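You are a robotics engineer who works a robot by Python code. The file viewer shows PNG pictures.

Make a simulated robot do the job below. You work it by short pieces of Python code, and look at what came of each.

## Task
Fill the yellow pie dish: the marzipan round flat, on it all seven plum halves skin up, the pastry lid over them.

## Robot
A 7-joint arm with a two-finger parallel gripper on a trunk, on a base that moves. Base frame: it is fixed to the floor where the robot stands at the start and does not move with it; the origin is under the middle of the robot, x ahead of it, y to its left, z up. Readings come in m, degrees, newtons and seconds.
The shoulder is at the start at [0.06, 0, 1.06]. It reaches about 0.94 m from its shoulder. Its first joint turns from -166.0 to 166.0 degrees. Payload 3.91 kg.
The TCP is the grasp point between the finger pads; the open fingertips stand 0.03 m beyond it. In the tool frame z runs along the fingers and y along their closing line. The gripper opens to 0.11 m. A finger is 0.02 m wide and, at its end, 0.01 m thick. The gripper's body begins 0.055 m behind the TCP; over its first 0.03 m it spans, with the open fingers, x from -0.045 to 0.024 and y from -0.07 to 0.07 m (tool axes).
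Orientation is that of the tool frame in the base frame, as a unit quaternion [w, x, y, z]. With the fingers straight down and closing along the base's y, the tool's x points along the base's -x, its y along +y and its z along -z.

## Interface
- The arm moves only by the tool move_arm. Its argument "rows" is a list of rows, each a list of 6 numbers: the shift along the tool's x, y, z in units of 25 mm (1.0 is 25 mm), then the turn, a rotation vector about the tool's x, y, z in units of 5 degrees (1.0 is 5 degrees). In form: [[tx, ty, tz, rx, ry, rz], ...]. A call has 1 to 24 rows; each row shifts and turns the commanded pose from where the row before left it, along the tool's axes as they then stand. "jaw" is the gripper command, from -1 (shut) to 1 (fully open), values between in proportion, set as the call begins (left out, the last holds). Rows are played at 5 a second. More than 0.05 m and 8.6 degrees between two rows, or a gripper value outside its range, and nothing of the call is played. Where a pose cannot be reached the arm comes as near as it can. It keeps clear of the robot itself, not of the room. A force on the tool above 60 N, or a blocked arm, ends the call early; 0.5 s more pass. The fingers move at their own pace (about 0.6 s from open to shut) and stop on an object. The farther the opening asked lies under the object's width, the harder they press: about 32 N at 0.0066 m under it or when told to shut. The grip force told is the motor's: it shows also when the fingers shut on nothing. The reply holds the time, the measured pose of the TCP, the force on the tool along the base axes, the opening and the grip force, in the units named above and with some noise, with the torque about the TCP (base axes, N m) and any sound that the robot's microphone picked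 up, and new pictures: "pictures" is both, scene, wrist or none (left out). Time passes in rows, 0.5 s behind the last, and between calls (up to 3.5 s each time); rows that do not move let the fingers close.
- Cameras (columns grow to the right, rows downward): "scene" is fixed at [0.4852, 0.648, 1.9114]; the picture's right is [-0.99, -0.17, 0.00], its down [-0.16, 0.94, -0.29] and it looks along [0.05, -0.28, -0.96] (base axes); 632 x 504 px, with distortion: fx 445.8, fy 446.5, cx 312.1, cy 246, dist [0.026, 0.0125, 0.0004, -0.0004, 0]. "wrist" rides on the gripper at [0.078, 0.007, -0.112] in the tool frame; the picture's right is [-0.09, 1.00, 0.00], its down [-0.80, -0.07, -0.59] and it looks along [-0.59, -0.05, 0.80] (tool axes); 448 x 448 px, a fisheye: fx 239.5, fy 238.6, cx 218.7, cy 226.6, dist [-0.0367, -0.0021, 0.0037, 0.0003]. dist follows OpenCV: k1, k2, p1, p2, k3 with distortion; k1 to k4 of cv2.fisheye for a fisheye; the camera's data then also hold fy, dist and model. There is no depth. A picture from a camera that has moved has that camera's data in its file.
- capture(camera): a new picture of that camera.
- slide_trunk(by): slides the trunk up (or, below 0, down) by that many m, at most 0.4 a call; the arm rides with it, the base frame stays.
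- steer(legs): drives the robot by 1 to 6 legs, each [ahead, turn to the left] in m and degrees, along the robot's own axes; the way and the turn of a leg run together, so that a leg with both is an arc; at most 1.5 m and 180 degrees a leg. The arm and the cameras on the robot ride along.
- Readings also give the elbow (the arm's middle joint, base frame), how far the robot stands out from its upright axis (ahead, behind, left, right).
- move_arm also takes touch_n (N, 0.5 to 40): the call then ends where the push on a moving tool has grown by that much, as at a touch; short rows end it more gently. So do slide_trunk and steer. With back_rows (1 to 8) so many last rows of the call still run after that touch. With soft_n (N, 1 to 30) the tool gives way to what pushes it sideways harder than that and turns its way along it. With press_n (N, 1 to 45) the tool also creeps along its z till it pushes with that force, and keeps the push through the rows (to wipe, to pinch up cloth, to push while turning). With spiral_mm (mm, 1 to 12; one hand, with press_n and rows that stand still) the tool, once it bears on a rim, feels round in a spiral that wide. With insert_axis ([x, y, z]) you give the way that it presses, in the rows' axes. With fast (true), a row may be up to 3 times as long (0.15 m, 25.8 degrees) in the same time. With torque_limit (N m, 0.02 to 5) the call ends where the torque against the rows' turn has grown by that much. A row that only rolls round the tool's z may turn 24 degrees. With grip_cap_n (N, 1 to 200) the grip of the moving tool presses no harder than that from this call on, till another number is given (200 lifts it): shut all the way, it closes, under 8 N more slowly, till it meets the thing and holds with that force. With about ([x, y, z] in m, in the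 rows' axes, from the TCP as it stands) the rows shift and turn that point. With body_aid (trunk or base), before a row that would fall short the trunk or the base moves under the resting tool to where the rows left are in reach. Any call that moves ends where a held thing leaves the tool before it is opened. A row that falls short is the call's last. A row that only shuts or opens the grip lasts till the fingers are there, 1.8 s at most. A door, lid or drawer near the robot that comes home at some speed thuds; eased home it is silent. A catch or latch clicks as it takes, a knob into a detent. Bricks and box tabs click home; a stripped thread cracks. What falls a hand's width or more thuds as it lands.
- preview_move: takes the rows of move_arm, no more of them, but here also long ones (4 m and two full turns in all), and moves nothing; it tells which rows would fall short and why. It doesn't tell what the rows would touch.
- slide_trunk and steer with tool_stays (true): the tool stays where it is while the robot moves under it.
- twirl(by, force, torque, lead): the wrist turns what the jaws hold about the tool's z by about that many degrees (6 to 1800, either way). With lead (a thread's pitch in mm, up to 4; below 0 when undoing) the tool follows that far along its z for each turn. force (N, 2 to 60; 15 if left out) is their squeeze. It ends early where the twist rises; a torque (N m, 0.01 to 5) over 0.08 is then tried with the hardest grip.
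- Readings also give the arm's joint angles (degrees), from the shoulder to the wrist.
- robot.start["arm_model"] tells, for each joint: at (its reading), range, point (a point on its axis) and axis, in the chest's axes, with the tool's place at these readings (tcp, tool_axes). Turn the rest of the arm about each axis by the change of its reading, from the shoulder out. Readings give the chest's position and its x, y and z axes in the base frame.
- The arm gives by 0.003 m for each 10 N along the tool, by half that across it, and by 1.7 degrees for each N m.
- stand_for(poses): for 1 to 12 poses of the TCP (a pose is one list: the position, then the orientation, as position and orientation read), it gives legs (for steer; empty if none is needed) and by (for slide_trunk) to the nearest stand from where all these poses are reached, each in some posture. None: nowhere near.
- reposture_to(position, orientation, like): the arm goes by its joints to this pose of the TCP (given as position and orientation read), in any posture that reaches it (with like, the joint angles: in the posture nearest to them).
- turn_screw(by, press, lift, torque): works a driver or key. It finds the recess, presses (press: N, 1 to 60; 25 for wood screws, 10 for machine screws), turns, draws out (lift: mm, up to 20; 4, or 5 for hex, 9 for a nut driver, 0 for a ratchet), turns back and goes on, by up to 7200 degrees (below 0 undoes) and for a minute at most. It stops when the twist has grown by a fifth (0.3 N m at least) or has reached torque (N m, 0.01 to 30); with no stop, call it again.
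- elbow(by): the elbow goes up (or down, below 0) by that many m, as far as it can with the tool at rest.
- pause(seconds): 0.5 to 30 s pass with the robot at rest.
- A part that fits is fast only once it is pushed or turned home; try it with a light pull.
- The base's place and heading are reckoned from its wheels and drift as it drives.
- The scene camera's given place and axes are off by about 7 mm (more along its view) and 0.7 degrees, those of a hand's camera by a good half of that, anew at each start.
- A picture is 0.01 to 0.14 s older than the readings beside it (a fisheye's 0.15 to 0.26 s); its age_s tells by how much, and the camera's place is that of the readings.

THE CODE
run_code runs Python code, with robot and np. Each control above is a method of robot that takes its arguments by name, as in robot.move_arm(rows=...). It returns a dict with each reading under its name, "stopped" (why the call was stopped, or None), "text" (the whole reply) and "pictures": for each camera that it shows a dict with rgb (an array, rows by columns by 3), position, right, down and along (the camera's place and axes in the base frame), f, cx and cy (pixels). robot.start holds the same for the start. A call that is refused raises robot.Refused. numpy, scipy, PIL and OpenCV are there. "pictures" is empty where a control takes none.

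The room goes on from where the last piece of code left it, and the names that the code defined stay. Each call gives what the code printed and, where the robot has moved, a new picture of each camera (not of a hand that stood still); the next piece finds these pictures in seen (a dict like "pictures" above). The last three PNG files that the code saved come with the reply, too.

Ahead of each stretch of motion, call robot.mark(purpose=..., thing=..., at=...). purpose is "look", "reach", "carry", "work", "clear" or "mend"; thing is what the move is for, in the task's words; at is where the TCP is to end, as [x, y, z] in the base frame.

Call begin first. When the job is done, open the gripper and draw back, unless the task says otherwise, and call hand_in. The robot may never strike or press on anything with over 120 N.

Request:
begin()

```text
The code runs in /workdir/runs/start0.
time_s: 0.0
position: [0.431, -0.2006, 1.0856]
orientation: [0.0, 0.0, 1.0, 0.0]
contact_force: [-0.5, -0.2, 0.7]
wrist_torque: [0.0, 0.01, -0.02]
grip_width: 0.1101
gripper_force: 0.0
joint angles: [19.4, 9.2, -10.1, 110.1, 1.8, 60.8, -30.3]
elbow: [0.1475, -0.0358, 1.4303]
trunk travel left (down, up): [-0.505, 0.105]
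robot x, y, heading: [0.0003, 0.0018, -0.1]
stands out: [0.486, 0.25, 0.265, 0.271]
chest position: [0.0007, -0.001, 1.0603]
chest axes: [[1.0, 0.0, 0.0], [0.0, 1.0, 0.0], [0.0, 0.0, 1.0]]
at 0 s; pictures: scene, wrist
```

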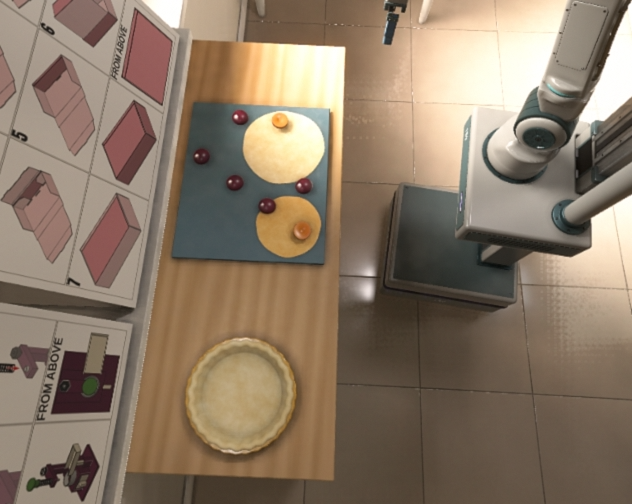

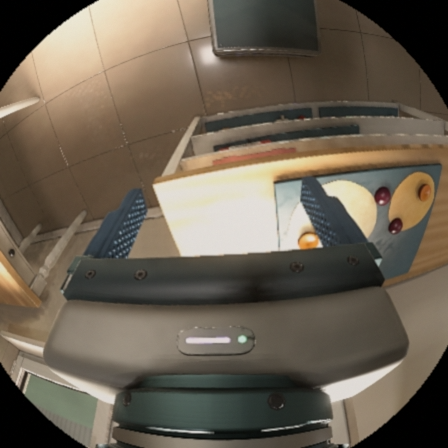

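```python
from PIL import Image
import cv2
print(robot.start.keys())
print(robot.start['arm_model'])
print(robot.start['text'])
for k,v in robot.start['pictures'].items():
    print(k,{a:b for a,b in v.items() if a!='rgb'})
s=robot.start['pictures']['scene']['rgb']
Image.fromarray(s[85:280,160:350]).resize((190*6,195*6),Image.BICUBIC).save('a.png')
Image.fromarray(s[320:480,160:330]).resize((170*6,160*6),Image.BICUBIC).save('b.png')
w=robot.start['pictures']['wrist']['rgb']
Image.fromarray(w).resize((448*3,448*3),Image.BICUBIC).save('c.png')
```

```text
dict_keys(['stopped', 'text', 'time_s', 'position', 'orientation', 'contact_force', 'wrist_torque', 'grip_width', 'gripper_force', 'joint angles', 'elbow', 'trunk travel left (down, up)', 'robot x, y, heading', 'stands out', 'chest position', 'chest axes', 'pictures', 'arm_model'])
{'at': [19.38, 9.19, -10.15, 110.12, 1.84, 60.84, -30.3], 'range': [[-164.0, 164.0], [-84.0, 118.0], [-147.0, 147.0], [2.0, 147.0], [-164.0, 164.0], [-115.0, 115.0], [-172.0, 172.0]], 'point': [[0.06, 0.0, -0.1599], [0.06, 0.0, 0.0001], [0.0771, -0.0061, 0.1126], [0.1496, -0.0386, 0.3692], [0.2506, -0.0962, 0.3477], [0.4301, -0.2011, 0.2317], [0.4301, -0.2011, 0.1617]], 'axis': [[0.0, 0.0, -1.0], [0.3318, 0.9433, 0.0], [0.1506, -0.053, 0.9872], [0.4907, 0.8709, -0.0281], [0.754, -0.4406, -0.4872], [0.5045, 0.8634, 0.0], [0.0, -0.0001, -1.0]], 'slides': [False, False, False, False, False, False, False], 'tcp': [0.4301, -0.2011, 0.0267], 'tool_axes': [[-1.0, 0.0, 0.0], [0.0, 1.0, -0.0001], [0.0, -0.0001, -1.0]]}
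time_s: 0.0
position: [0.431, -0.2006, 1.0856]
orientation: [0.0, 0.0, 1.0, 0.0]
contact_force: [-0.5, -0.2, 0.7]
wrist_torque: [0.0, 0.01, -0.02]
grip_width: 0.1101
gripper_force: 0.0
joint angles: [19.4, 9.2, -10.1, 110.1, 1.8, 60.8, -30.3]
elbow: [0.1475, -0.0358, 1.4303]
trunk travel left (down, up): [-0.505, 0.105]
robot x, y, heading: [0.0003, 0.0018, -0.1]
stands out: [0.486, 0.25, 0.265, 0.271]
chest position: [0.0007, -0.001, 1.0603]
chest axes: [[1.0, 0.0, 0.0], [0.0, 1.0, 0.0], [0.0, 0.0, 1.0]]
scene {'position': array([0.4852, 0.648 , 1.9114]), 'right': array([-0.9854, -0.1703,  0.    ]), 'down': array([-0.163 ,  0.9433, -0.289 ]), 'along': array([ 0.0492, -0.2848, -0.9573]), 'f': 445.8, 'cx': 312.1, 'cy': 246.0, 'fy': 446.5, 'dist': array([ 0.026 ,  0.0125,  0.0004, -0.0004,  0.    ]), 'model': 'radial', 'age_s': 0.074}
wrist {'position': array([ 0.3508, -0.1947,  1.1975]), 'right': array([8.630e-02, 9.963e-01, 4.000e-04]), 'down': array([ 0.8012, -0.0696,  0.5943]), 'along': array([ 0.5922, -0.0509, -0.8042]), 'f': 239.5, 'cx': 218.7, 'cy': 226.6, 'fy': 238.6, 'dist': array([-0.0367, -0.0021,  0.0037,  0.0003]), 'model': 'fisheye', 'age_s': 0.236}
at 0 s; pictures: a.png, b.png, c.png
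```

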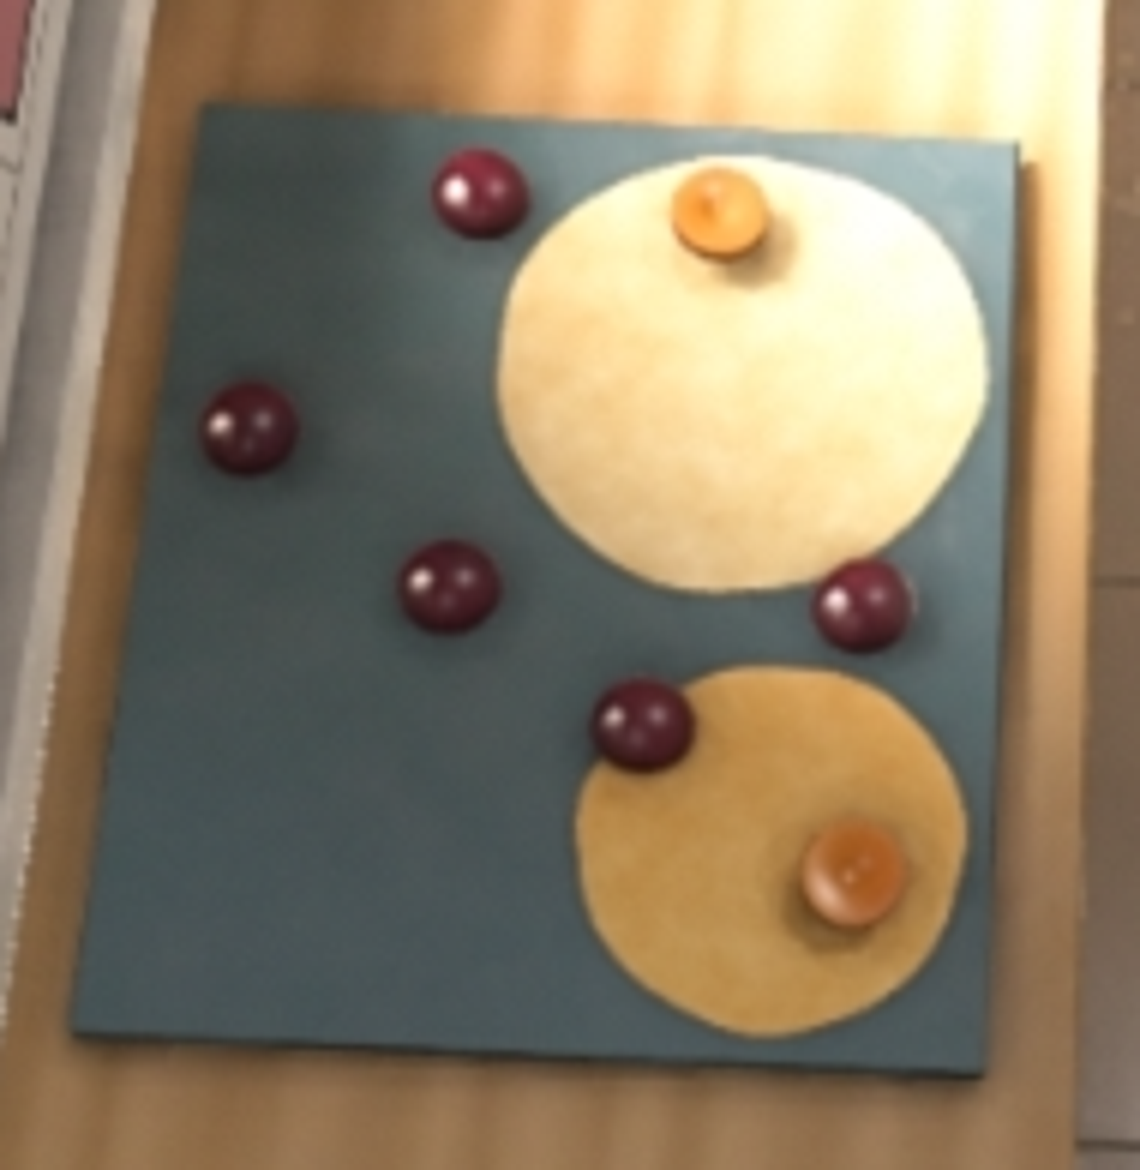

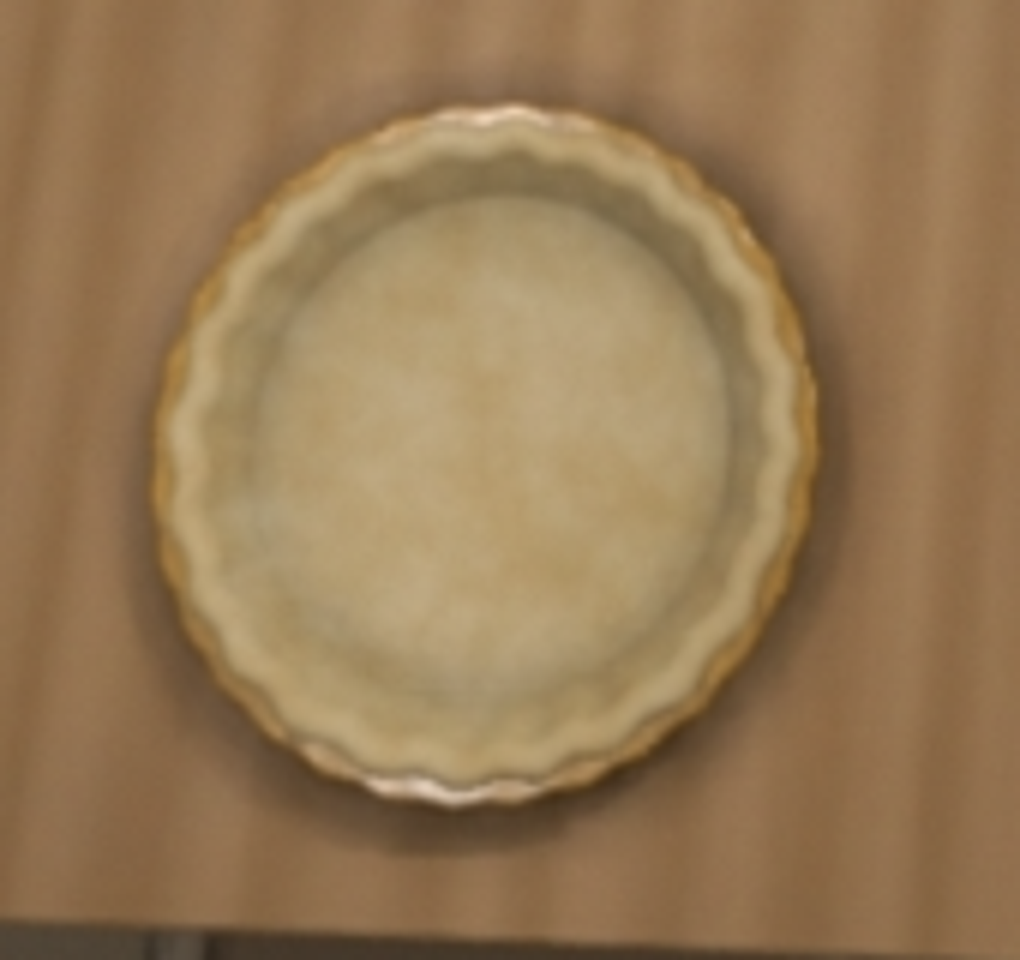

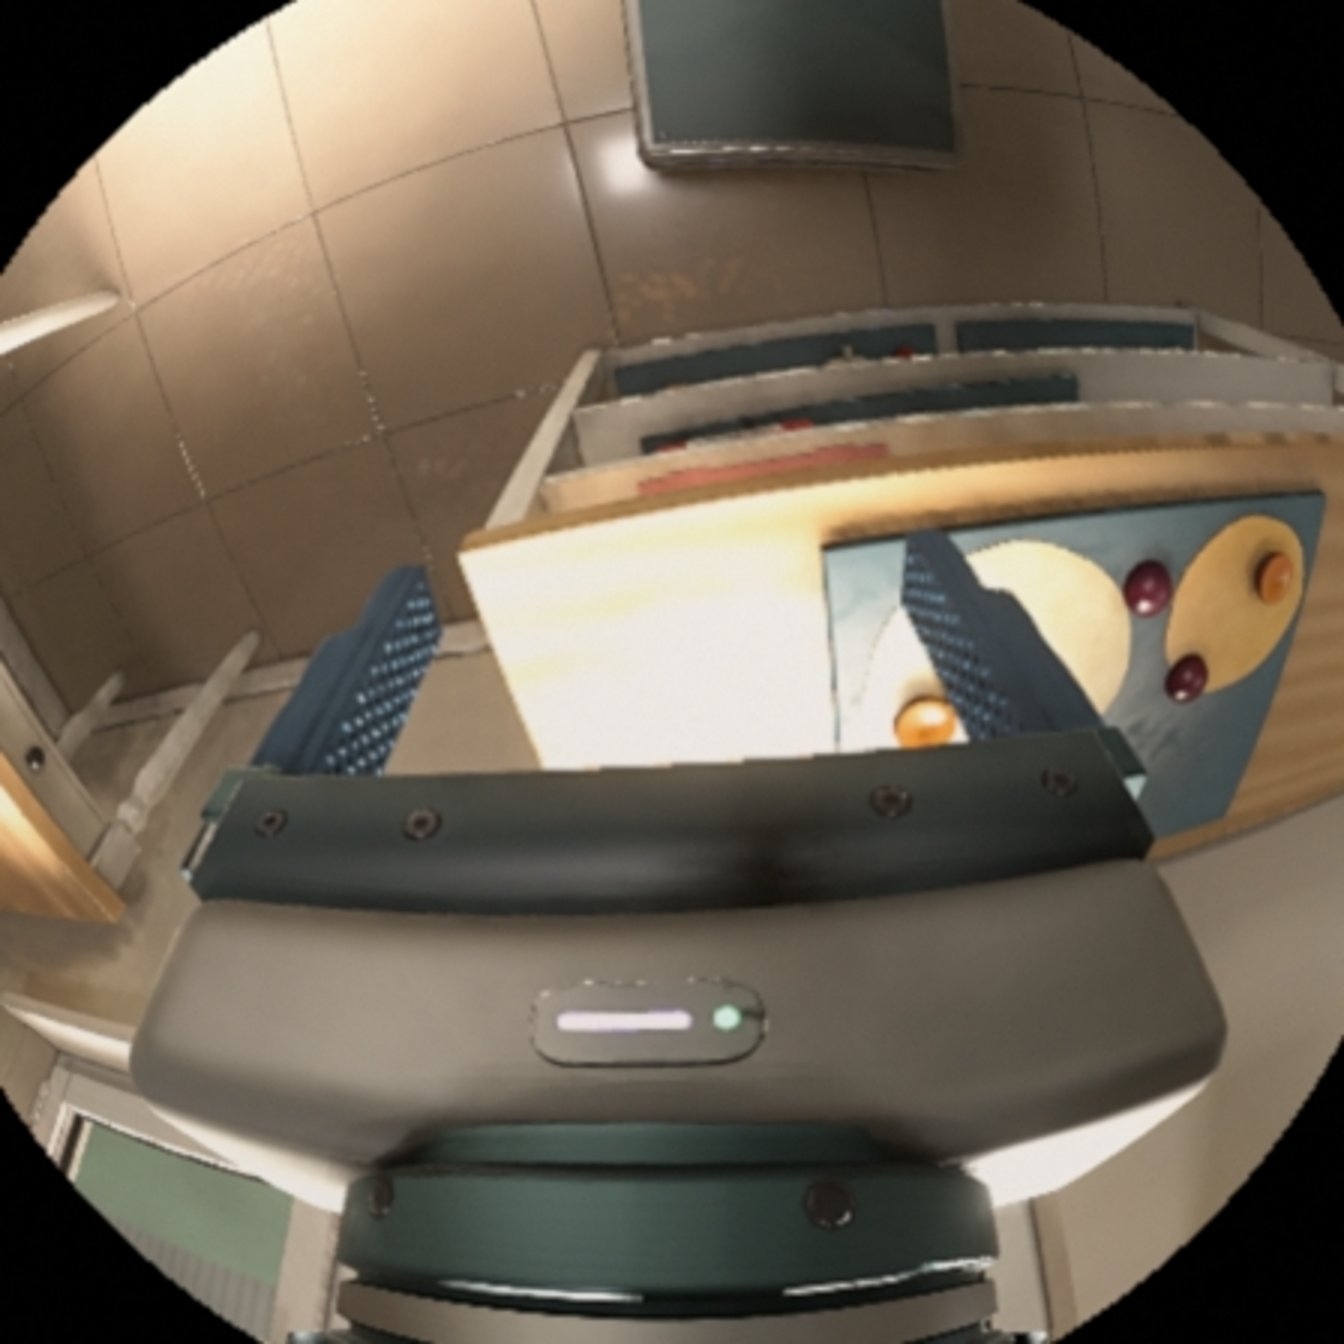

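```python
from scipy.spatial.transform import Rotation as Rot
def ray(cam,u,v):
    K=np.array([[cam['f'],0,cam['cx']],[0,cam['fy'],cam['cy']],[0,0,1.]])
    p=np.array([[[u,v]]],float)
    if cam['model']=='fisheye':
        xd=(u-cam['cx'])/cam['f']; yd=(v-cam['cy'])/cam['fy']
        td=np.hypot(xd,yd); k=cam['dist']; t=td
        for _ in range(20):
            f=t*(1+k[0]*t**2+k[1]*t**4+k[2]*t**6+k[3]*t**8)-td
            df=1+3*k[0]*t**2+5*k[1]*t**4+7*k[2]*t**6+9*k[3]*t**8
            t-=f/df
        c=np.array([np.sin(t)*xd/max(td,1e-9),np.sin(t)*yd/max(td,1e-9),np.cos(t)])
    else:
        n=cv2.undistortPoints(p,K,np.array(cam['dist']))[0,0]
        c=np.array([n[0],n[1],1.])
    d=c[0]*cam['right']+c[1]*cam['down']+c[2]*cam['along']
    return np.array(cam['position']),d/np.linalg.norm(d)
def proj(cam,P):
    P=np.atleast_2d(P)-cam['position']
    c=np.stack([P@cam['right'],P@cam['down'],P@cam['along']],1)
    k=cam['dist']
    if cam['model']=='fisheye':
        r=np.hypot(c[:,0],c[:,1]); t=np.arctan2(r,c[:,2])
        td=t*(1+k[0]*t**2+k[1]*t**4+k[2]*t**6+k[3]*t**8)
        return np.stack([cam['cx']+cam['f']*td*c[:,0]/np.maximum(r,1e-9),cam['cy']+cam['fy']*td*c[:,1]/np.maximum(r,1e-9)],1)
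    x=c[:,0]/c[:,2]; y=c[:,1]/c[:,2]; r2=x*x+y*y
    g=1+k[0]*r2+k[1]*r2**2+k[4]*r2**3
    xd=x*g+2*k[2]*x*y+k[3]*(r2+2*x*x); yd=y*g+k[2]*(r2+2*y*y)+2*k[3]*x*y
    return np.stack([cam['cx']+cam['f']*xd,cam['cy']+cam['fy']*yd],1)
def onz(cam,u,v,z):
    o,d=ray(cam,u,v); return o+d*(z-o[2])/d[2]
def tri(rays):
    A=np.zeros((3,3));b=np.zeros(3)
    for o,d in rays:
        M=np.eye(3)-np.outer(d,d);A+=M;b+=M@o
    P=np.linalg.solve(A,b)
    return P,[float(np.linalg.norm(np.cross(P-o,d))) for o,d in rays]
S0=robot.start['pictures']['scene'];W0=robot.start['pictures']['wrist']
def sa(x,y): return (160+(x+.5)/6-.5,85+(y+.5)/6-.5)
def wc(x,y): return ((x+.5)/3-.5,(y+.5)/3-.5)
pairs={'cornerNR':(sa(1017,143),wc(824,547)),'cornerNL':(sa(984,1073),wc(1324,494)),
'plumMid':(sa(862,604),wc(1147,588)),'plumEdge':(sa(643,724),wc(1186,678)),'orangeM':(sa(854,872),wc(1277,578)),'orangeL':(sa(719,212),wc(925,720)),
'tableNR':((345.5,46.5),wc(463,553))}
for k,(a,b) in pairs.items():
    print(k,*tri([ray(S0,*a),ray(W0,*b)]))
```

```text
cornerNR [ 0.56188172 -0.10493701  0.78256661] [0.004214224174782855, 0.004214224174782937]
cornerNL [0.50065774 0.35934075 0.79964545] [0.004689143996520139, 0.004689143996520009]
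plumMid [0.59114522 0.1549068  0.80243148] [0.004165022612315564, 0.004165022612315544]
plumEdge [0.67714149 0.23042454 0.80791675] [0.002981875592010368, 0.0029818755920102235]
orangeM [0.56979562 0.28841403 0.82538294] [0.004579335168729683, 0.004579335168729854]
orangeL [ 0.69262812 -0.02597357  0.8105416 ] [0.0032459736368355657, 0.0032459736368356156]
tableNR [ 0.55168981 -0.34720416  0.76004025] [0.0005372468345678629, 0.0005372468345681374]
at 0 s; pictures: none, as the robot has not moved
```

```python
def topview(cam,z,x0,x1,y0,y1,res=0.0006,grid=0.05,rgb=None):
    # picture: up = +x, left = +y
    xs=np.arange(x1,x0,-res); ys=np.arange(y1,y0,-res)
    X,Y=np.meshgrid(xs,ys,indexing='ij')
    uv=proj(cam,np.stack([X.ravel(),Y.ravel(),np.full(X.size,z)],1)).astype(np.float32)
    im=cv2.remap(cam['rgb'] if rgb is None else rgb,uv[:,0].reshape(X.shape),uv[:,1].reshape(X.shape),cv2.INTER_CUBIC)
    im=np.ascontiguousarray(im)
    if grid:
        for gx in np.arange(np.ceil(x0/grid)*grid,x1,grid):
            r=int(round((x1-gx)/res)); cv2.line(im,(0,r),(12,r),(255,0,0),1); cv2.putText(im,'%.2f'%gx,(14,r+4),0,0.4,(255,0,0),1)
            for gy in np.arange(np.ceil(y0/grid)*grid,y1,grid):
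                c=int(round((y1-gy)/res)); cv2.drawMarker(im,(c,r),(0,255,0),cv2.MARKER_CROSS,5,1)
        for gy in np.arange(np.ceil(y0/grid)*grid,y1,grid):
            c=int(round((y1-gy)/res)); cv2.putText(im,'%.2f'%gy,(c-14,12),0,0.4,(255,0,0),1)
    return im
caps=[robot.capture(camera='scene')['pictures']['scene'] for _ in range(6)]
Savg=np.mean([c['rgb'].astype(float) for c in caps],0).astype(np.uint8)
Image.fromarray(topview(S0,0.79,0.35,1.1,-0.4,0.9,0.0009,rgb=Savg)).save('a.png')
for n,p in {'p1':(481,193),'p2':(249,428),'p3':(449,586),'p4':(862,604),'p5':(643,724),'oM':(854,872),'oL':(719,212)}.items():
    print(n,onz(S0,*sa(*p),0.80).round(4))
Image.fromarray(Savg).resize((632*2,504*2),Image.BICUBIC).save('b.png')
```

```text
p1 [ 0.8104 -0.0255  0.8   ]
p2 [0.889  0.1136 0.8   ]
p3 [0.7811 0.1752 0.8   ]
p4 [0.5953 0.152  0.8   ]
p5 [0.6813 0.2259 0.8   ]
oM [0.5763 0.2784 0.8   ]
oL [ 0.6974 -0.0349  0.8   ]
at 0 s; pictures: a.png, b.png
```

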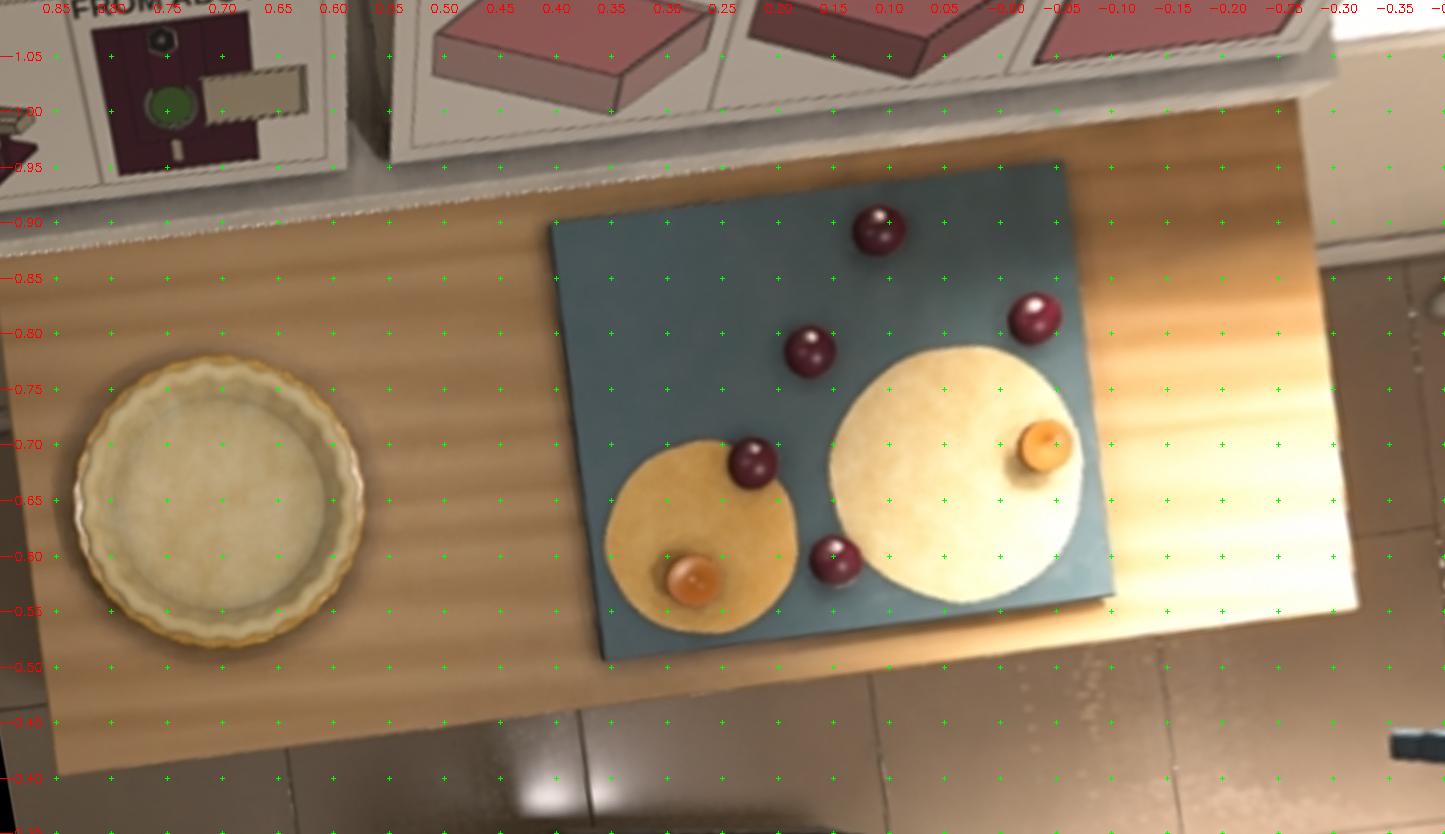

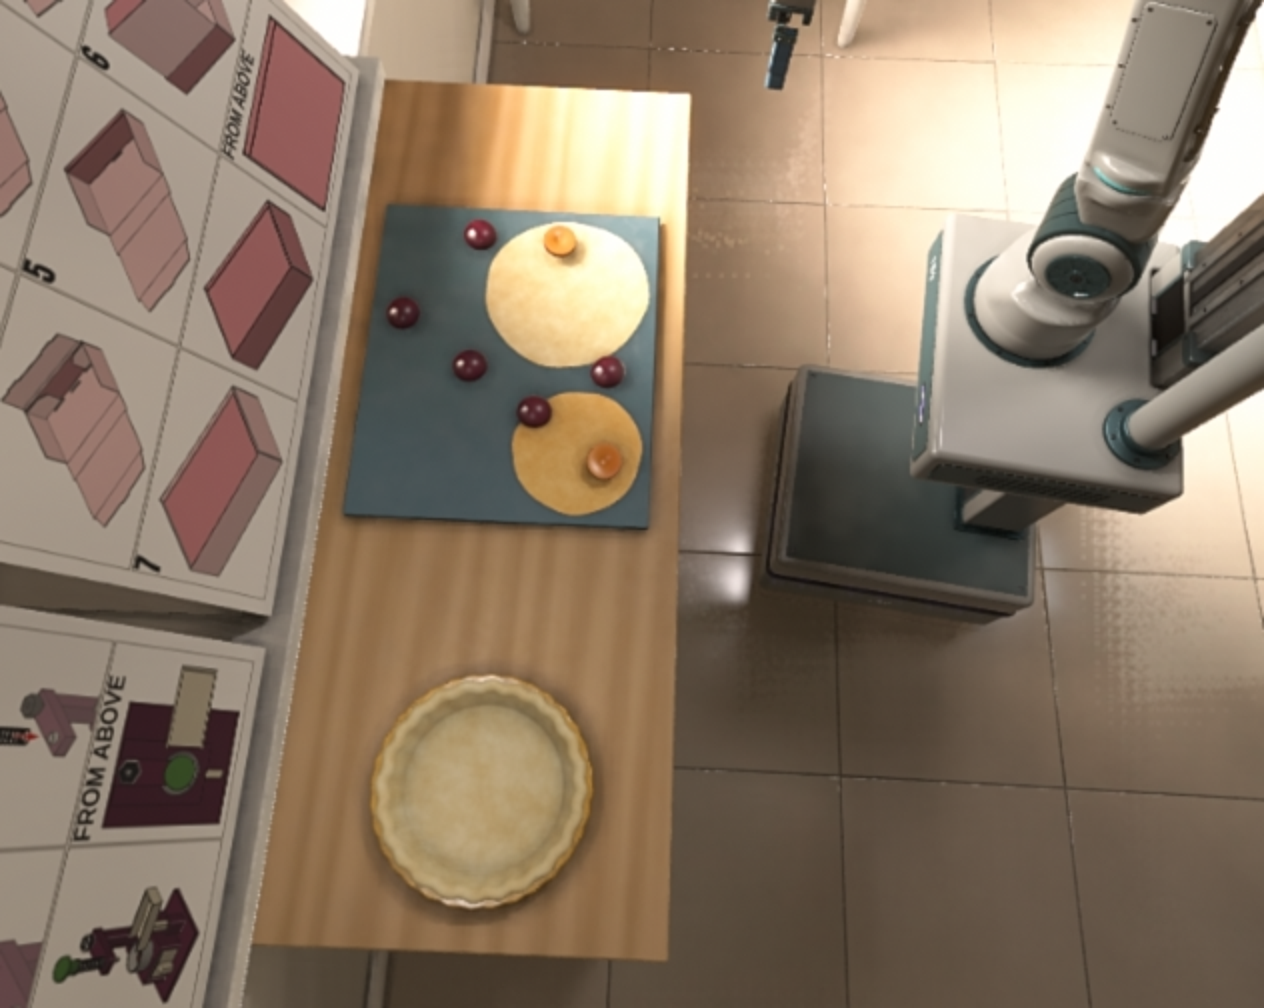

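```python
print('base FR',tri([ray(S0,400.5,184),ray(W0,*wc(650,145))]))
print('base FL',tri([ray(S0,388,280),ray(W0,*wc(950,150))]))
print('base FL low',onz(S0,381,292,0.1),onz(S0,381,292,0.2),onz(S0,381,292,0.03))
for p in [(345.5,46.5),(333.5,480),(127,472),(191,40)]:
    print(p,onz(S0,*p,0.77).round(3))
print('leg', onz(W0,*wc(590,352),0.0), onz(W0,*wc(1195,310),0.0))
AM=robot.start['arm_model']
q_at=np.array(AM['at']); PT=np.array(AM['point']); AX=np.array(AM['axis']); AX/=np.linalg.norm(AX,axis=1)[:,None]
RNG=np.array(AM['range'])
def fk(q,full=False):
    R=np.eye(3);t=np.zeros(3);pts=[];axs=[]
    for i in range(7):
        pts.append(R@PT[i]+t);axs.append(R@AX[i])
        Ri=Rot.from_rotvec(AX[i]*np.radians(q[i]-q_at[i])).as_matrix()
        t=R@(PT[i]-Ri@PT[i])+t; R=R@Ri
    p=R@np.array(AM['tcp'])+t; Rt=R@np.array(AM['tool_axes']).T
    return (p,Rt,np.array(pts),np.array(axs)) if full else (p,Rt)
print(fk(q_at)); print(fk(np.zeros(7),True))
Image.fromarray(Savg[150:330,360:620]).resize((260*5,180*5),Image.BICUBIC).save('a.png')
```

```text
base FR (array([ 0.23802734, -0.19248434,  0.19764644]), [0.016530890743701093, 0.01653089074370115])
base FL (array([0.23557454, 0.22219341, 0.19109472]), [0.019601978998556153, 0.01960197899855608])
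base FL low [0.26542943 0.2552442  0.1       ] [0.27756207 0.27692665 0.2       ] [0.25693659 0.24006649 0.03      ]
(345.5, 46.5) [ 0.551 -0.339  0.77 ]
(333.5, 480) [0.4   0.851 0.77 ]
(127, 472) [0.87  0.913 0.77 ]
(191, 40) [ 1.024 -0.28   0.77 ]
leg [ 0.54853288 -0.32240032  0.        ] [0.4125733  0.86863694 0.        ]
(array([ 0.4301, -0.2011,  0.0267]), array([[-1.e+00,  0.e+00,  0.e+00],
       [ 0.e+00,  1.e+00, -1.e-04],
       [ 0.e+00, -1.e-04, -1.e+00]]))
(array([ 5.98461552e-02, -6.03110750e-05,  9.35090513e-01]), array([[ 9.99999984e-01, -1.76277905e-04,  1.48114767e-05],
       [ 1.76279872e-04,  9.99999981e-01, -1.32935132e-04],
       [-1.47880428e-05,  1.32937741e-04,  9.99999996e-01]]), array([[ 6.00000000e-02,  0.00000000e+00, -1.59900000e-01],
       [ 6.00000000e-02,  0.00000000e+00,  1.00000000e-04],
       [ 5.99549744e-02, -8.03545491e-05,  1.14055524e-01],
       [ 9.77139751e-02, -2.38566487e-05,  3.80007239e-01],
       [ 5.98270785e-02, -2.86020005e-05,  4.92014351e-01],
       [ 5.98395906e-02, -5.26037640e-05,  7.30090514e-01],
       [ 5.98441580e-02, -5.58648320e-05,  8.00090513e-01]]), array([[ 0.00000000e+00,  0.00000000e+00, -1.00000000e+00],
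       [-1.72691510e-05,  1.00000000e+00,  0.00000000e+00],
       [-6.00404596e-05, -2.58215620e-05,  9.99999998e-01],
       [-7.14444796e-05,  9.99999997e-01,  2.72172051e-05],
       [ 5.56536068e-06, -6.76357748e-05,  9.99999998e-01],
       [-1.50185977e-04,  9.99999988e-01,  4.65964837e-05],
       [ 1.48114766e-05, -1.32935132e-04,  9.99999991e-01]]))
at 0 s; pictures: a.png
```

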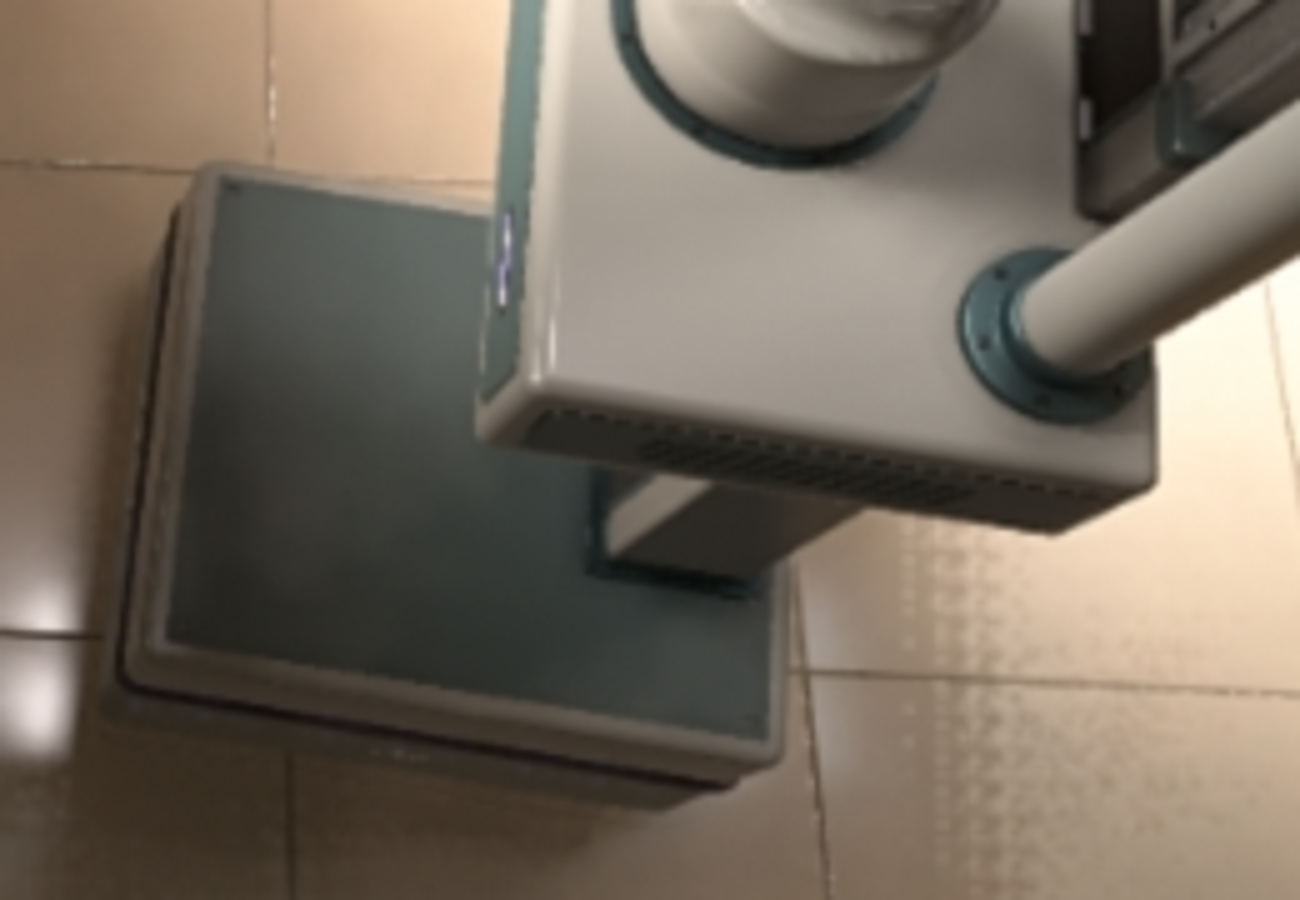

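```python
TH=np.radians(7.25)
U=np.array([np.cos(TH),np.sin(TH),0]);V=np.array([-np.sin(TH),np.cos(TH),0]);Z=np.array([0,0,1.])
def uv(p): return np.array([p[0]*U[0]+p[1]*U[1],p[0]*V[0]+p[1]*V[1]])
def xy(u,v,z): return u*U+v*V+z*Z
def simlegs(legs):
    x=y=h=0;mx=0
    for a,t in legs:
        for i in range(200):
            h+=np.radians(t)/400; x+=a/200*np.cos(h); y+=a/200*np.sin(h); h+=np.radians(t)/400
            for cx,cy in [(.27,.265),(.27,-.265),(-.25,-.265),(-.25,.265)]:
                mx=max(mx,uv([x+cx*np.cos(h)-cy*np.sin(h),y+cx*np.sin(h)+cy*np.cos(h)])[0])
    return np.round([x,y,np.degrees(h)],3),uv([x,y]).round(3),round(mx,3)
print('edge u',uv([0.551,-0.339]),uv([0.4,0.851]),'wall',uv([0.87,0.913]),uv([1.024,-0.28]))
for legs in ([[0,80],[0.13,0],[0.2,-72.75]],[[0,82],[0.125,0],[0.21,-74.75]],[[0,78],[0.15,0],[0.18,-70.75]]):
    print(legs,simlegs(legs))
def Rtool(h_deg,tilt,camup=True,roll=0):
    # tool z leans from straight down toward heading h (deg, base frame); camup: camera on the upper side
    h=np.array([np.cos(np.radians(h_deg)),np.sin(np.radians(h_deg)),0]);t=np.radians(tilt)
    z=np.sin(t)*h-np.cos(t)*Z; x=np.cos(t)*h+np.sin(t)*Z
    if not camup: x=-x
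    R=np.stack([x,np.cross(z,x),z],1)
    return R@Rot.from_euler('z',roll,degrees=True).as_matrix()
def ik(p,R,q0,chest_p,chest_R,it=200):
    pc=chest_R.T@(p-chest_p);Rc=chest_R.T@R;q=np.array(q0,float)
    for _ in range(it):
        pp,RR,pts,axs=fk(q,True)
        e=np.r_[pc-pp,0.3*Rot.from_matrix(Rc@RR.T).as_rotvec()]
        if np.linalg.norm(e)<1e-5:break
        J=np.vstack([np.cross(axs,pp-pts).T,0.3*axs.T])
        dq=J.T@np.linalg.solve(J@J.T+1e-4*np.eye(6),e)
        q=np.clip(q+np.clip(np.degrees(dq),-10,10),RNG[:,0],RNG[:,1])
    return q,np.linalg.norm(e)
cR=Rot.from_euler('z',TH).as_matrix();cp=xy(0.19,0.25,1.06)
Rd=Rtool(7.25,0,False)
for n,(u,v) in {'p1':(.801,-.128),'p2':(.896,0),'dishfar':(.79,.612),'dishleft':(.734,.73),'p5':(.704,.138)}.items():
    q,e=ik(xy(u,v,0.822),Rd,q_at,cp,cR);print(n,q.round(0),round(e,4))
```

```text
edge u [ 0.50381328 -0.40582531] [0.5041973  0.79371662] wall [0.97826397 0.79590742] [ 0.98047736 -0.40698913]
[[0, 80], [0.13, 0], [0.2, -72.75]] (array([0.158, 0.257, 7.25 ]), array([0.189, 0.235]), np.float64(0.48))
[[0, 82], [0.125, 0], [0.21, -74.75]] (array([0.156, 0.261, 7.25 ]), array([0.188, 0.239]), np.float64(0.478))
[[0, 78], [0.15, 0], [0.18, -70.75]] (array([0.155, 0.261, 7.25 ]), array([0.187, 0.239]), np.float64(0.482))
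p1 [ 30.  64. -10.  60.  11.  56. -40.] 0.0
p2 [ 18.  69.  -7.  50.   7.  61. -24.] 0.0
dishfar [-35.  61.  -2.  67.   2.  52.  33.] 0.0
dishleft [-43.  66.   4.  55.  -4.  59.  47.] 0.0
p5 [ 10.  41.  -4. 113.   6.  27. -19.] 0.0
at 0 s; pictures: none, as the robot has not moved
```

```python
print(simlegs([[0,82],[0.135,0],[0.205,-74.75]]))
robot.mark(purpose='reach',thing='plum half on the marzipan round',at=[0.61,0.125,1.086])
r=robot.steer(legs=[[0,82],[0.135,0],[0.205,-74.75]])
print(r['text'])
```

```text
(array([0.155, 0.268, 7.25 ]), array([0.187, 0.246]), np.float64(0.478))
time_s: 8.0
position: [0.6047, 0.1391, 1.0866]
orientation: [0.0, -0.083, 0.997, 0.0]
contact_force: [-0.4, 0.3, -0.5]
wrist_torque: [-0.02, -0.03, 0.01]
grip_width: 0.1101
gripper_force: 0.0
joint angles: [19.4, 9.2, -10.2, 110.1, 1.9, 60.8, -30.4]
elbow: [0.3007, 0.2541, 1.4267]
trunk travel left (down, up): [-0.505, 0.105]
robot x, y, heading: [0.144, 0.2664, 9.6]
stands out: [0.486, 0.25, 0.265, 0.271]
chest position: [0.1461, 0.2654, 1.0602]
chest axes: [[0.9863, 0.1652, 0.0001], [-0.1652, 0.9863, -0.0001], [-0.0001, 0.0001, 1.0]]
at 8 s; pictures: scene, wrist
```

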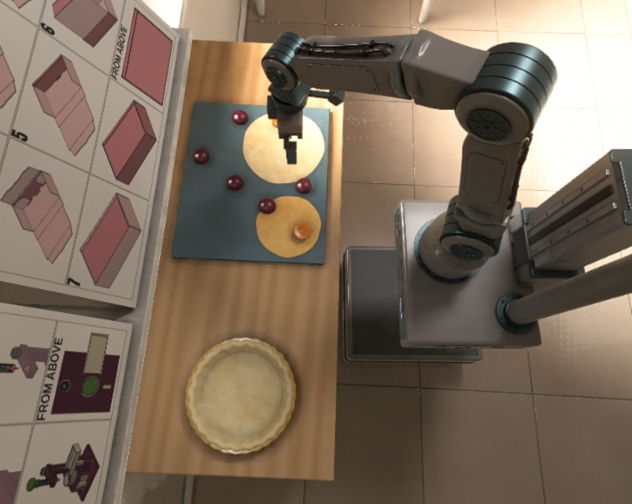

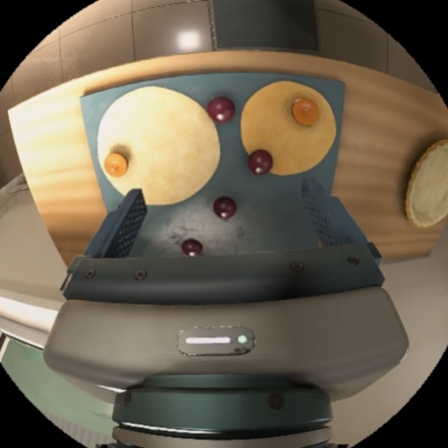

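```python
def avgcap(cam,n=5):
    cs=[robot.capture(camera=cam)['pictures'][cam] for _ in range(n)]
    c=dict(cs[-1]); c['rgb']=np.mean([k['rgb'].astype(float) for k in cs],0).round().astype(np.uint8)
    for key in ('position','right','down','along'): c[key]=np.mean([k[key] for k in cs],0)
    return c
def crop(cam,x0,y0,x1,y1,s,name,gamma=1.0):
    im=cam['rgb'][y0:y1,x0:x1]
    if gamma!=1: im=(255*(im/255.)**gamma).astype(np.uint8)
    Image.fromarray(im).resize(((x1-x0)*s,(y1-y0)*s),Image.BICUBIC).save(name)
    return lambda x,y:(x0+(x+.5)/s-.5,y0+(y+.5)/s-.5)
W1=avgcap('wrist');S1=avgcap('scene')
print({a:b for a,b in W1.items() if a!='rgb'})
w1=crop(W1,70,60,360,270,5,'a.png',0.8)
s1=crop(S1,240,20,380,190,7,'b.png',0.7)
Image.fromarray(topview(W1,0.79,0.45,1.0,-0.15,0.45,0.0005)).save('c.png')
```

```text
{'position': array([0.5255, 0.1309, 1.1987]), 'right': array([-0.0775,  0.997 ,  0.0017]), 'down': array([0.8014, 0.0614, 0.595 ]), 'along': array([ 0.5931,  0.0474, -0.8037]), 'f': 239.5, 'cx': 218.7, 'cy': 226.6, 'fy': 238.6, 'dist': array([-0.0367, -0.0021,  0.0037,  0.0003]), 'model': 'fisheye', 'age_s': 0.224}
at 8 s; pictures: a.png, b.png, c.png
```

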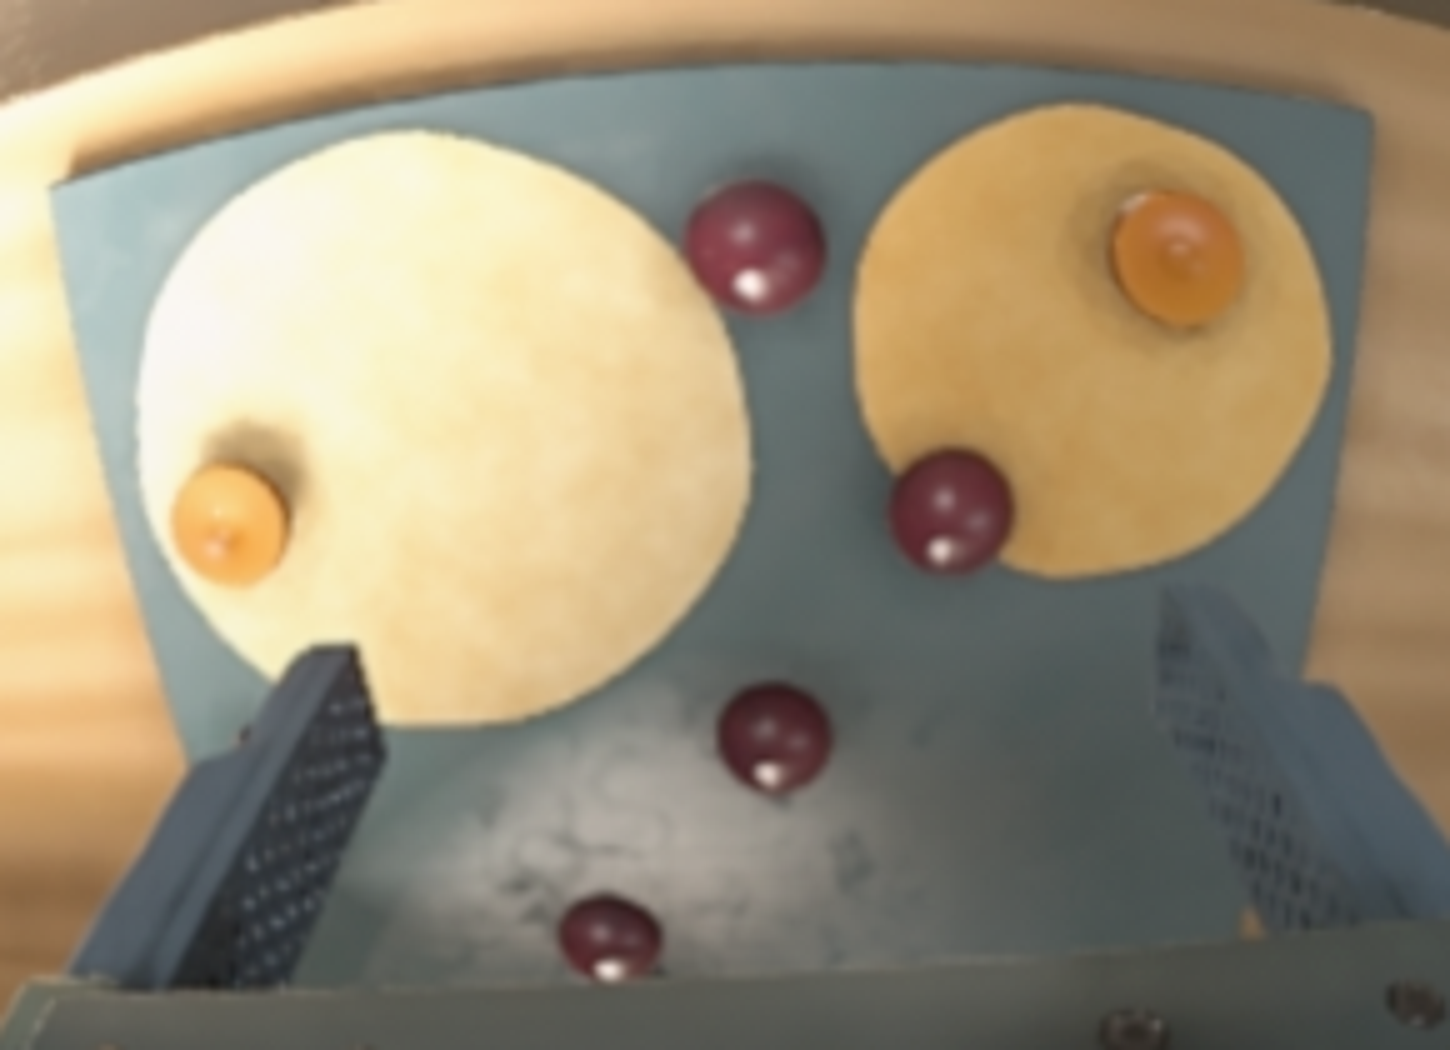

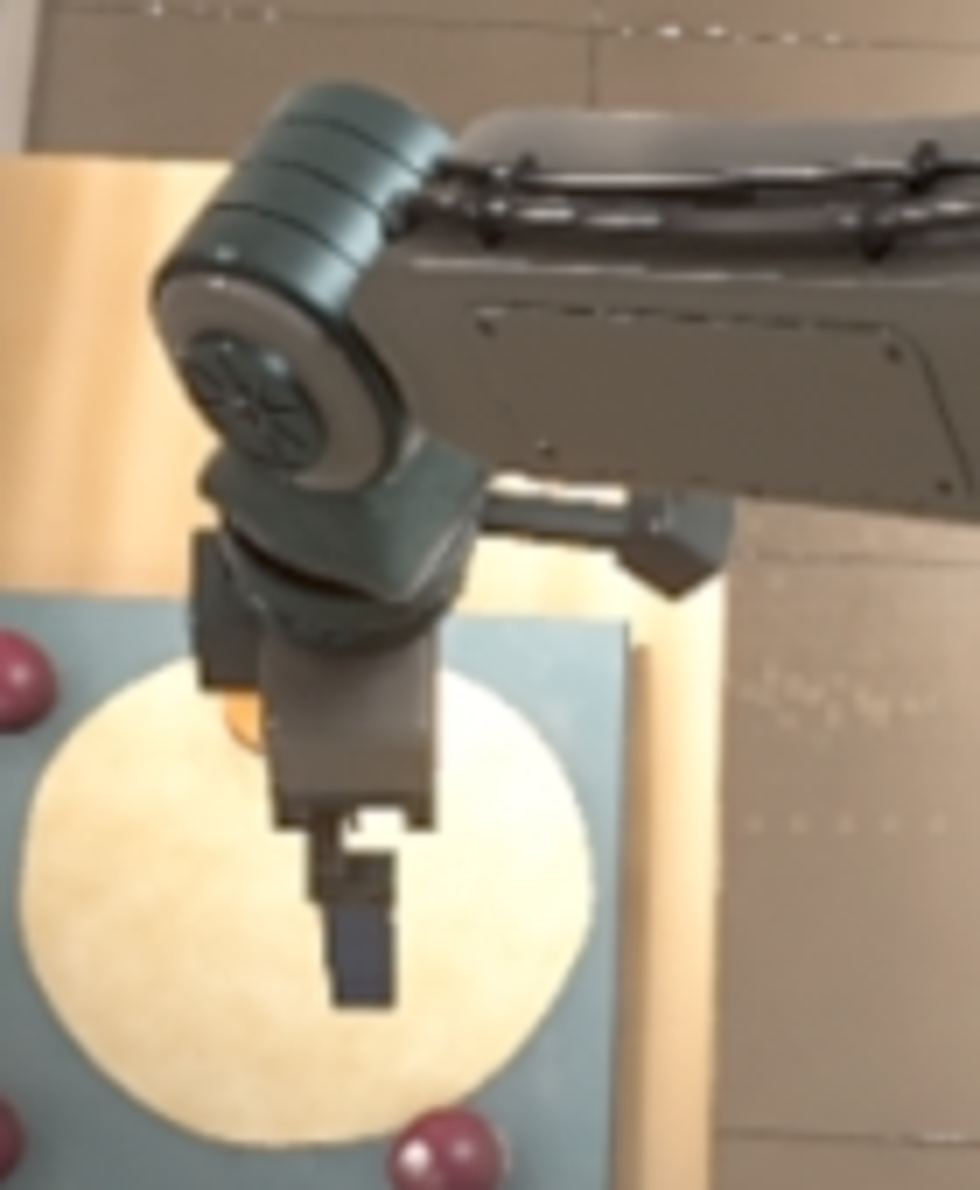

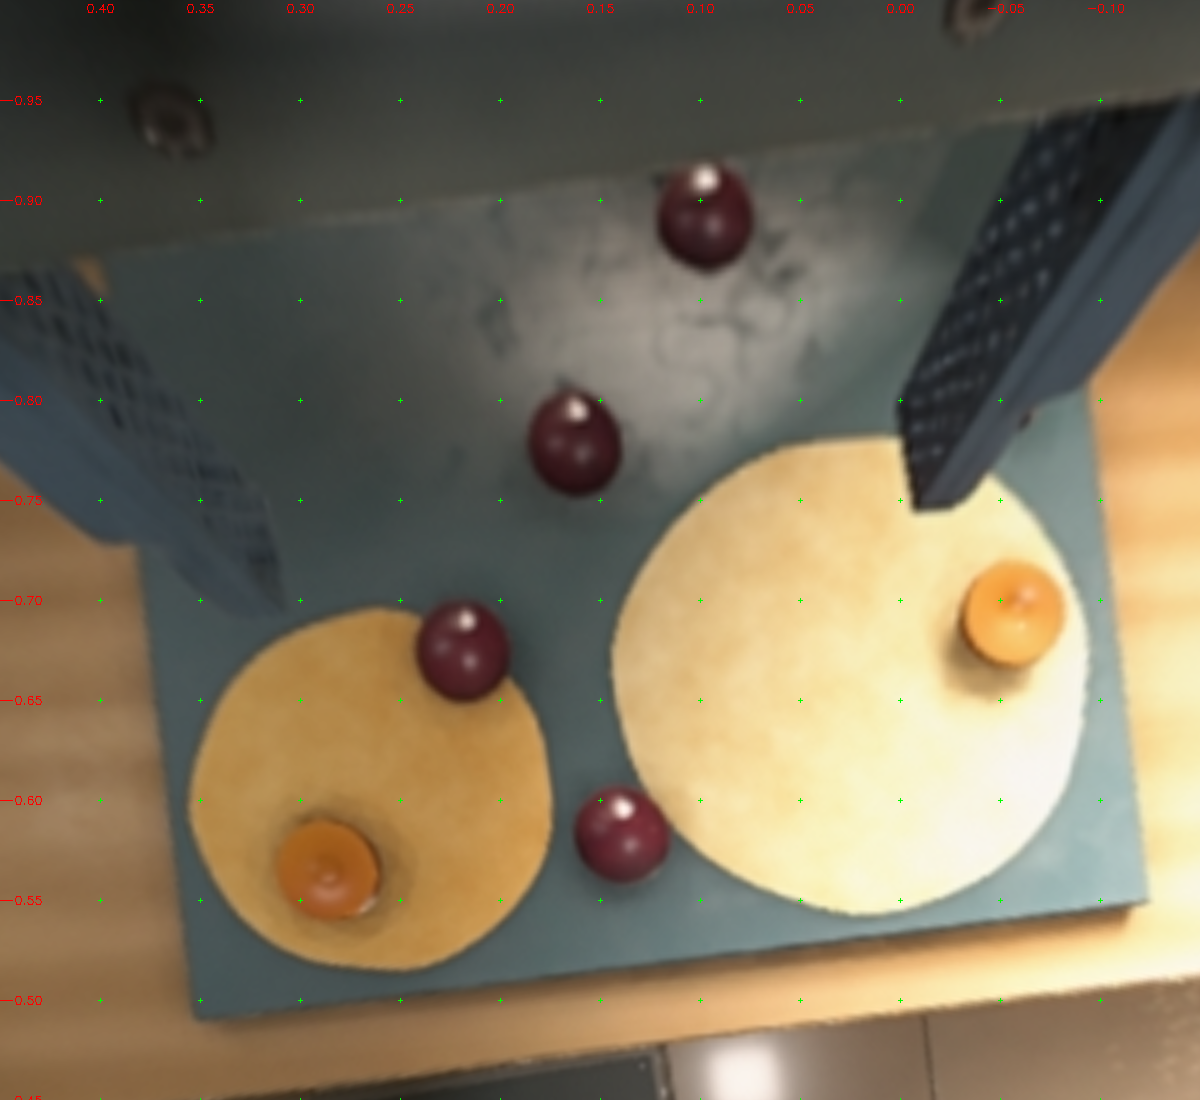

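```python
def Rq(o): return Rot.from_quat([o[1],o[2],o[3],o[0]]).as_matrix()
rr=robot.capture(camera='wrist'); print(rr.keys())
def pose(n=4):
    rs=[robot.capture(camera='wrist') for _ in range(n)]
    p=np.mean([k['position'] for k in rs],0)
    R=Rot.from_matrix([Rq(k['orientation']) for k in rs]).mean().as_matrix()
    return p,R
print(rr['text'])
p,R=np.array(r['position']),Rq(r['orientation'])
cm=r['pictures']['wrist']
print('mount',R.T@(cm['position']-p),R.T@cm['right'],R.T@cm['down'],R.T@cm['along'])
for sx in (1,-1):
    for sy in (-1,1):
        P=p+R@np.array([0.01*sx,0.055*sy,0.03]); u_,v_=proj(cm,P)[0]
        print(sx,sy,((u_-70+.5)*5-.5).round(),((v_-60+.5)*5-.5).round())
c1=crop(W1,115,175,165,225,16,'a.png',0.7)
c2=crop(W1,285,165,335,215,16,'b.png',0.7)
```

```text
dict_keys(['stopped', 'text', 'taken', 'pictures'])
taken
Traceback (most recent call last):
  File "code8", line 11, in <module>
    cm=r['pictures']['wrist']
       ~~~~~~~~~~~~~^^^^^^^^^
KeyError: 'wrist'
at 8 s; pictures: none, as the robot has not moved
```

```python
print(W0['position'],robot.start['position'],robot.start['orientation'])
p,R=np.array(r['position']),Rq(r['orientation'])
cm=W1
print('mount',R.T@(cm['position']-p),R.T@cm['right'],R.T@cm['down'],R.T@cm['along'])
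p0,R0=np.array(robot.start['position']),Rq(robot.start['orientation'])
print('mount0',R0.T@(W0['position']-p0),R0.T@W0['right'],R0.T@W0['down'],R0.T@W0['along'])
print([robot.capture(camera='wrist')['pictures']['wrist']['position'] for _ in range(3)])
for sx in (1,-1):
    for sy in (-1,1):
        P=p+R@np.array([0.01*sx,0.055*sy,0.03]); u_,v_=proj(cm,P)[0]
        print(sx,sy,round(u_,1),round(v_,1),((u_-70+.5)*5-.5).round(),((v_-60+.5)*5-.5).round())
c1=crop(W1,115,175,165,225,16,'a.png',0.7)
c2=crop(W1,285,165,335,215,16,'b.png',0.7)
```

```text
[ 0.3508 -0.1947  1.1975] [0.431, -0.2006, 1.0856] [0.0, 0.0, 1.0, 0.0]
mount [ 0.07946566  0.00500888 -0.1121    ] [-0.08842429  0.99609056 -0.0017    ] [-0.80052092 -0.07195952 -0.595     ] [-0.59277336 -0.05132366  0.8037    ]
mount0 [ 0.0802  0.0059 -0.1119] [-8.630e-02  9.963e-01 -4.000e-04] [-0.8012 -0.0696 -0.5943] [-0.5922 -0.0509  0.8042]
[array([0.5255, 0.1309, 1.1987]), array([0.5255, 0.1309, 1.1987]), array([0.5255, 0.1309, 1.1987])]
1 -1 141.1 191.3 358.0 658.0
1 1 300.8 178.8 1156.0 596.0
-1 -1 147.9 214.9 391.0 777.0
-1 1 298.5 203.7 1145.0 721.0
at 8 s; pictures: a.png, b.png
```

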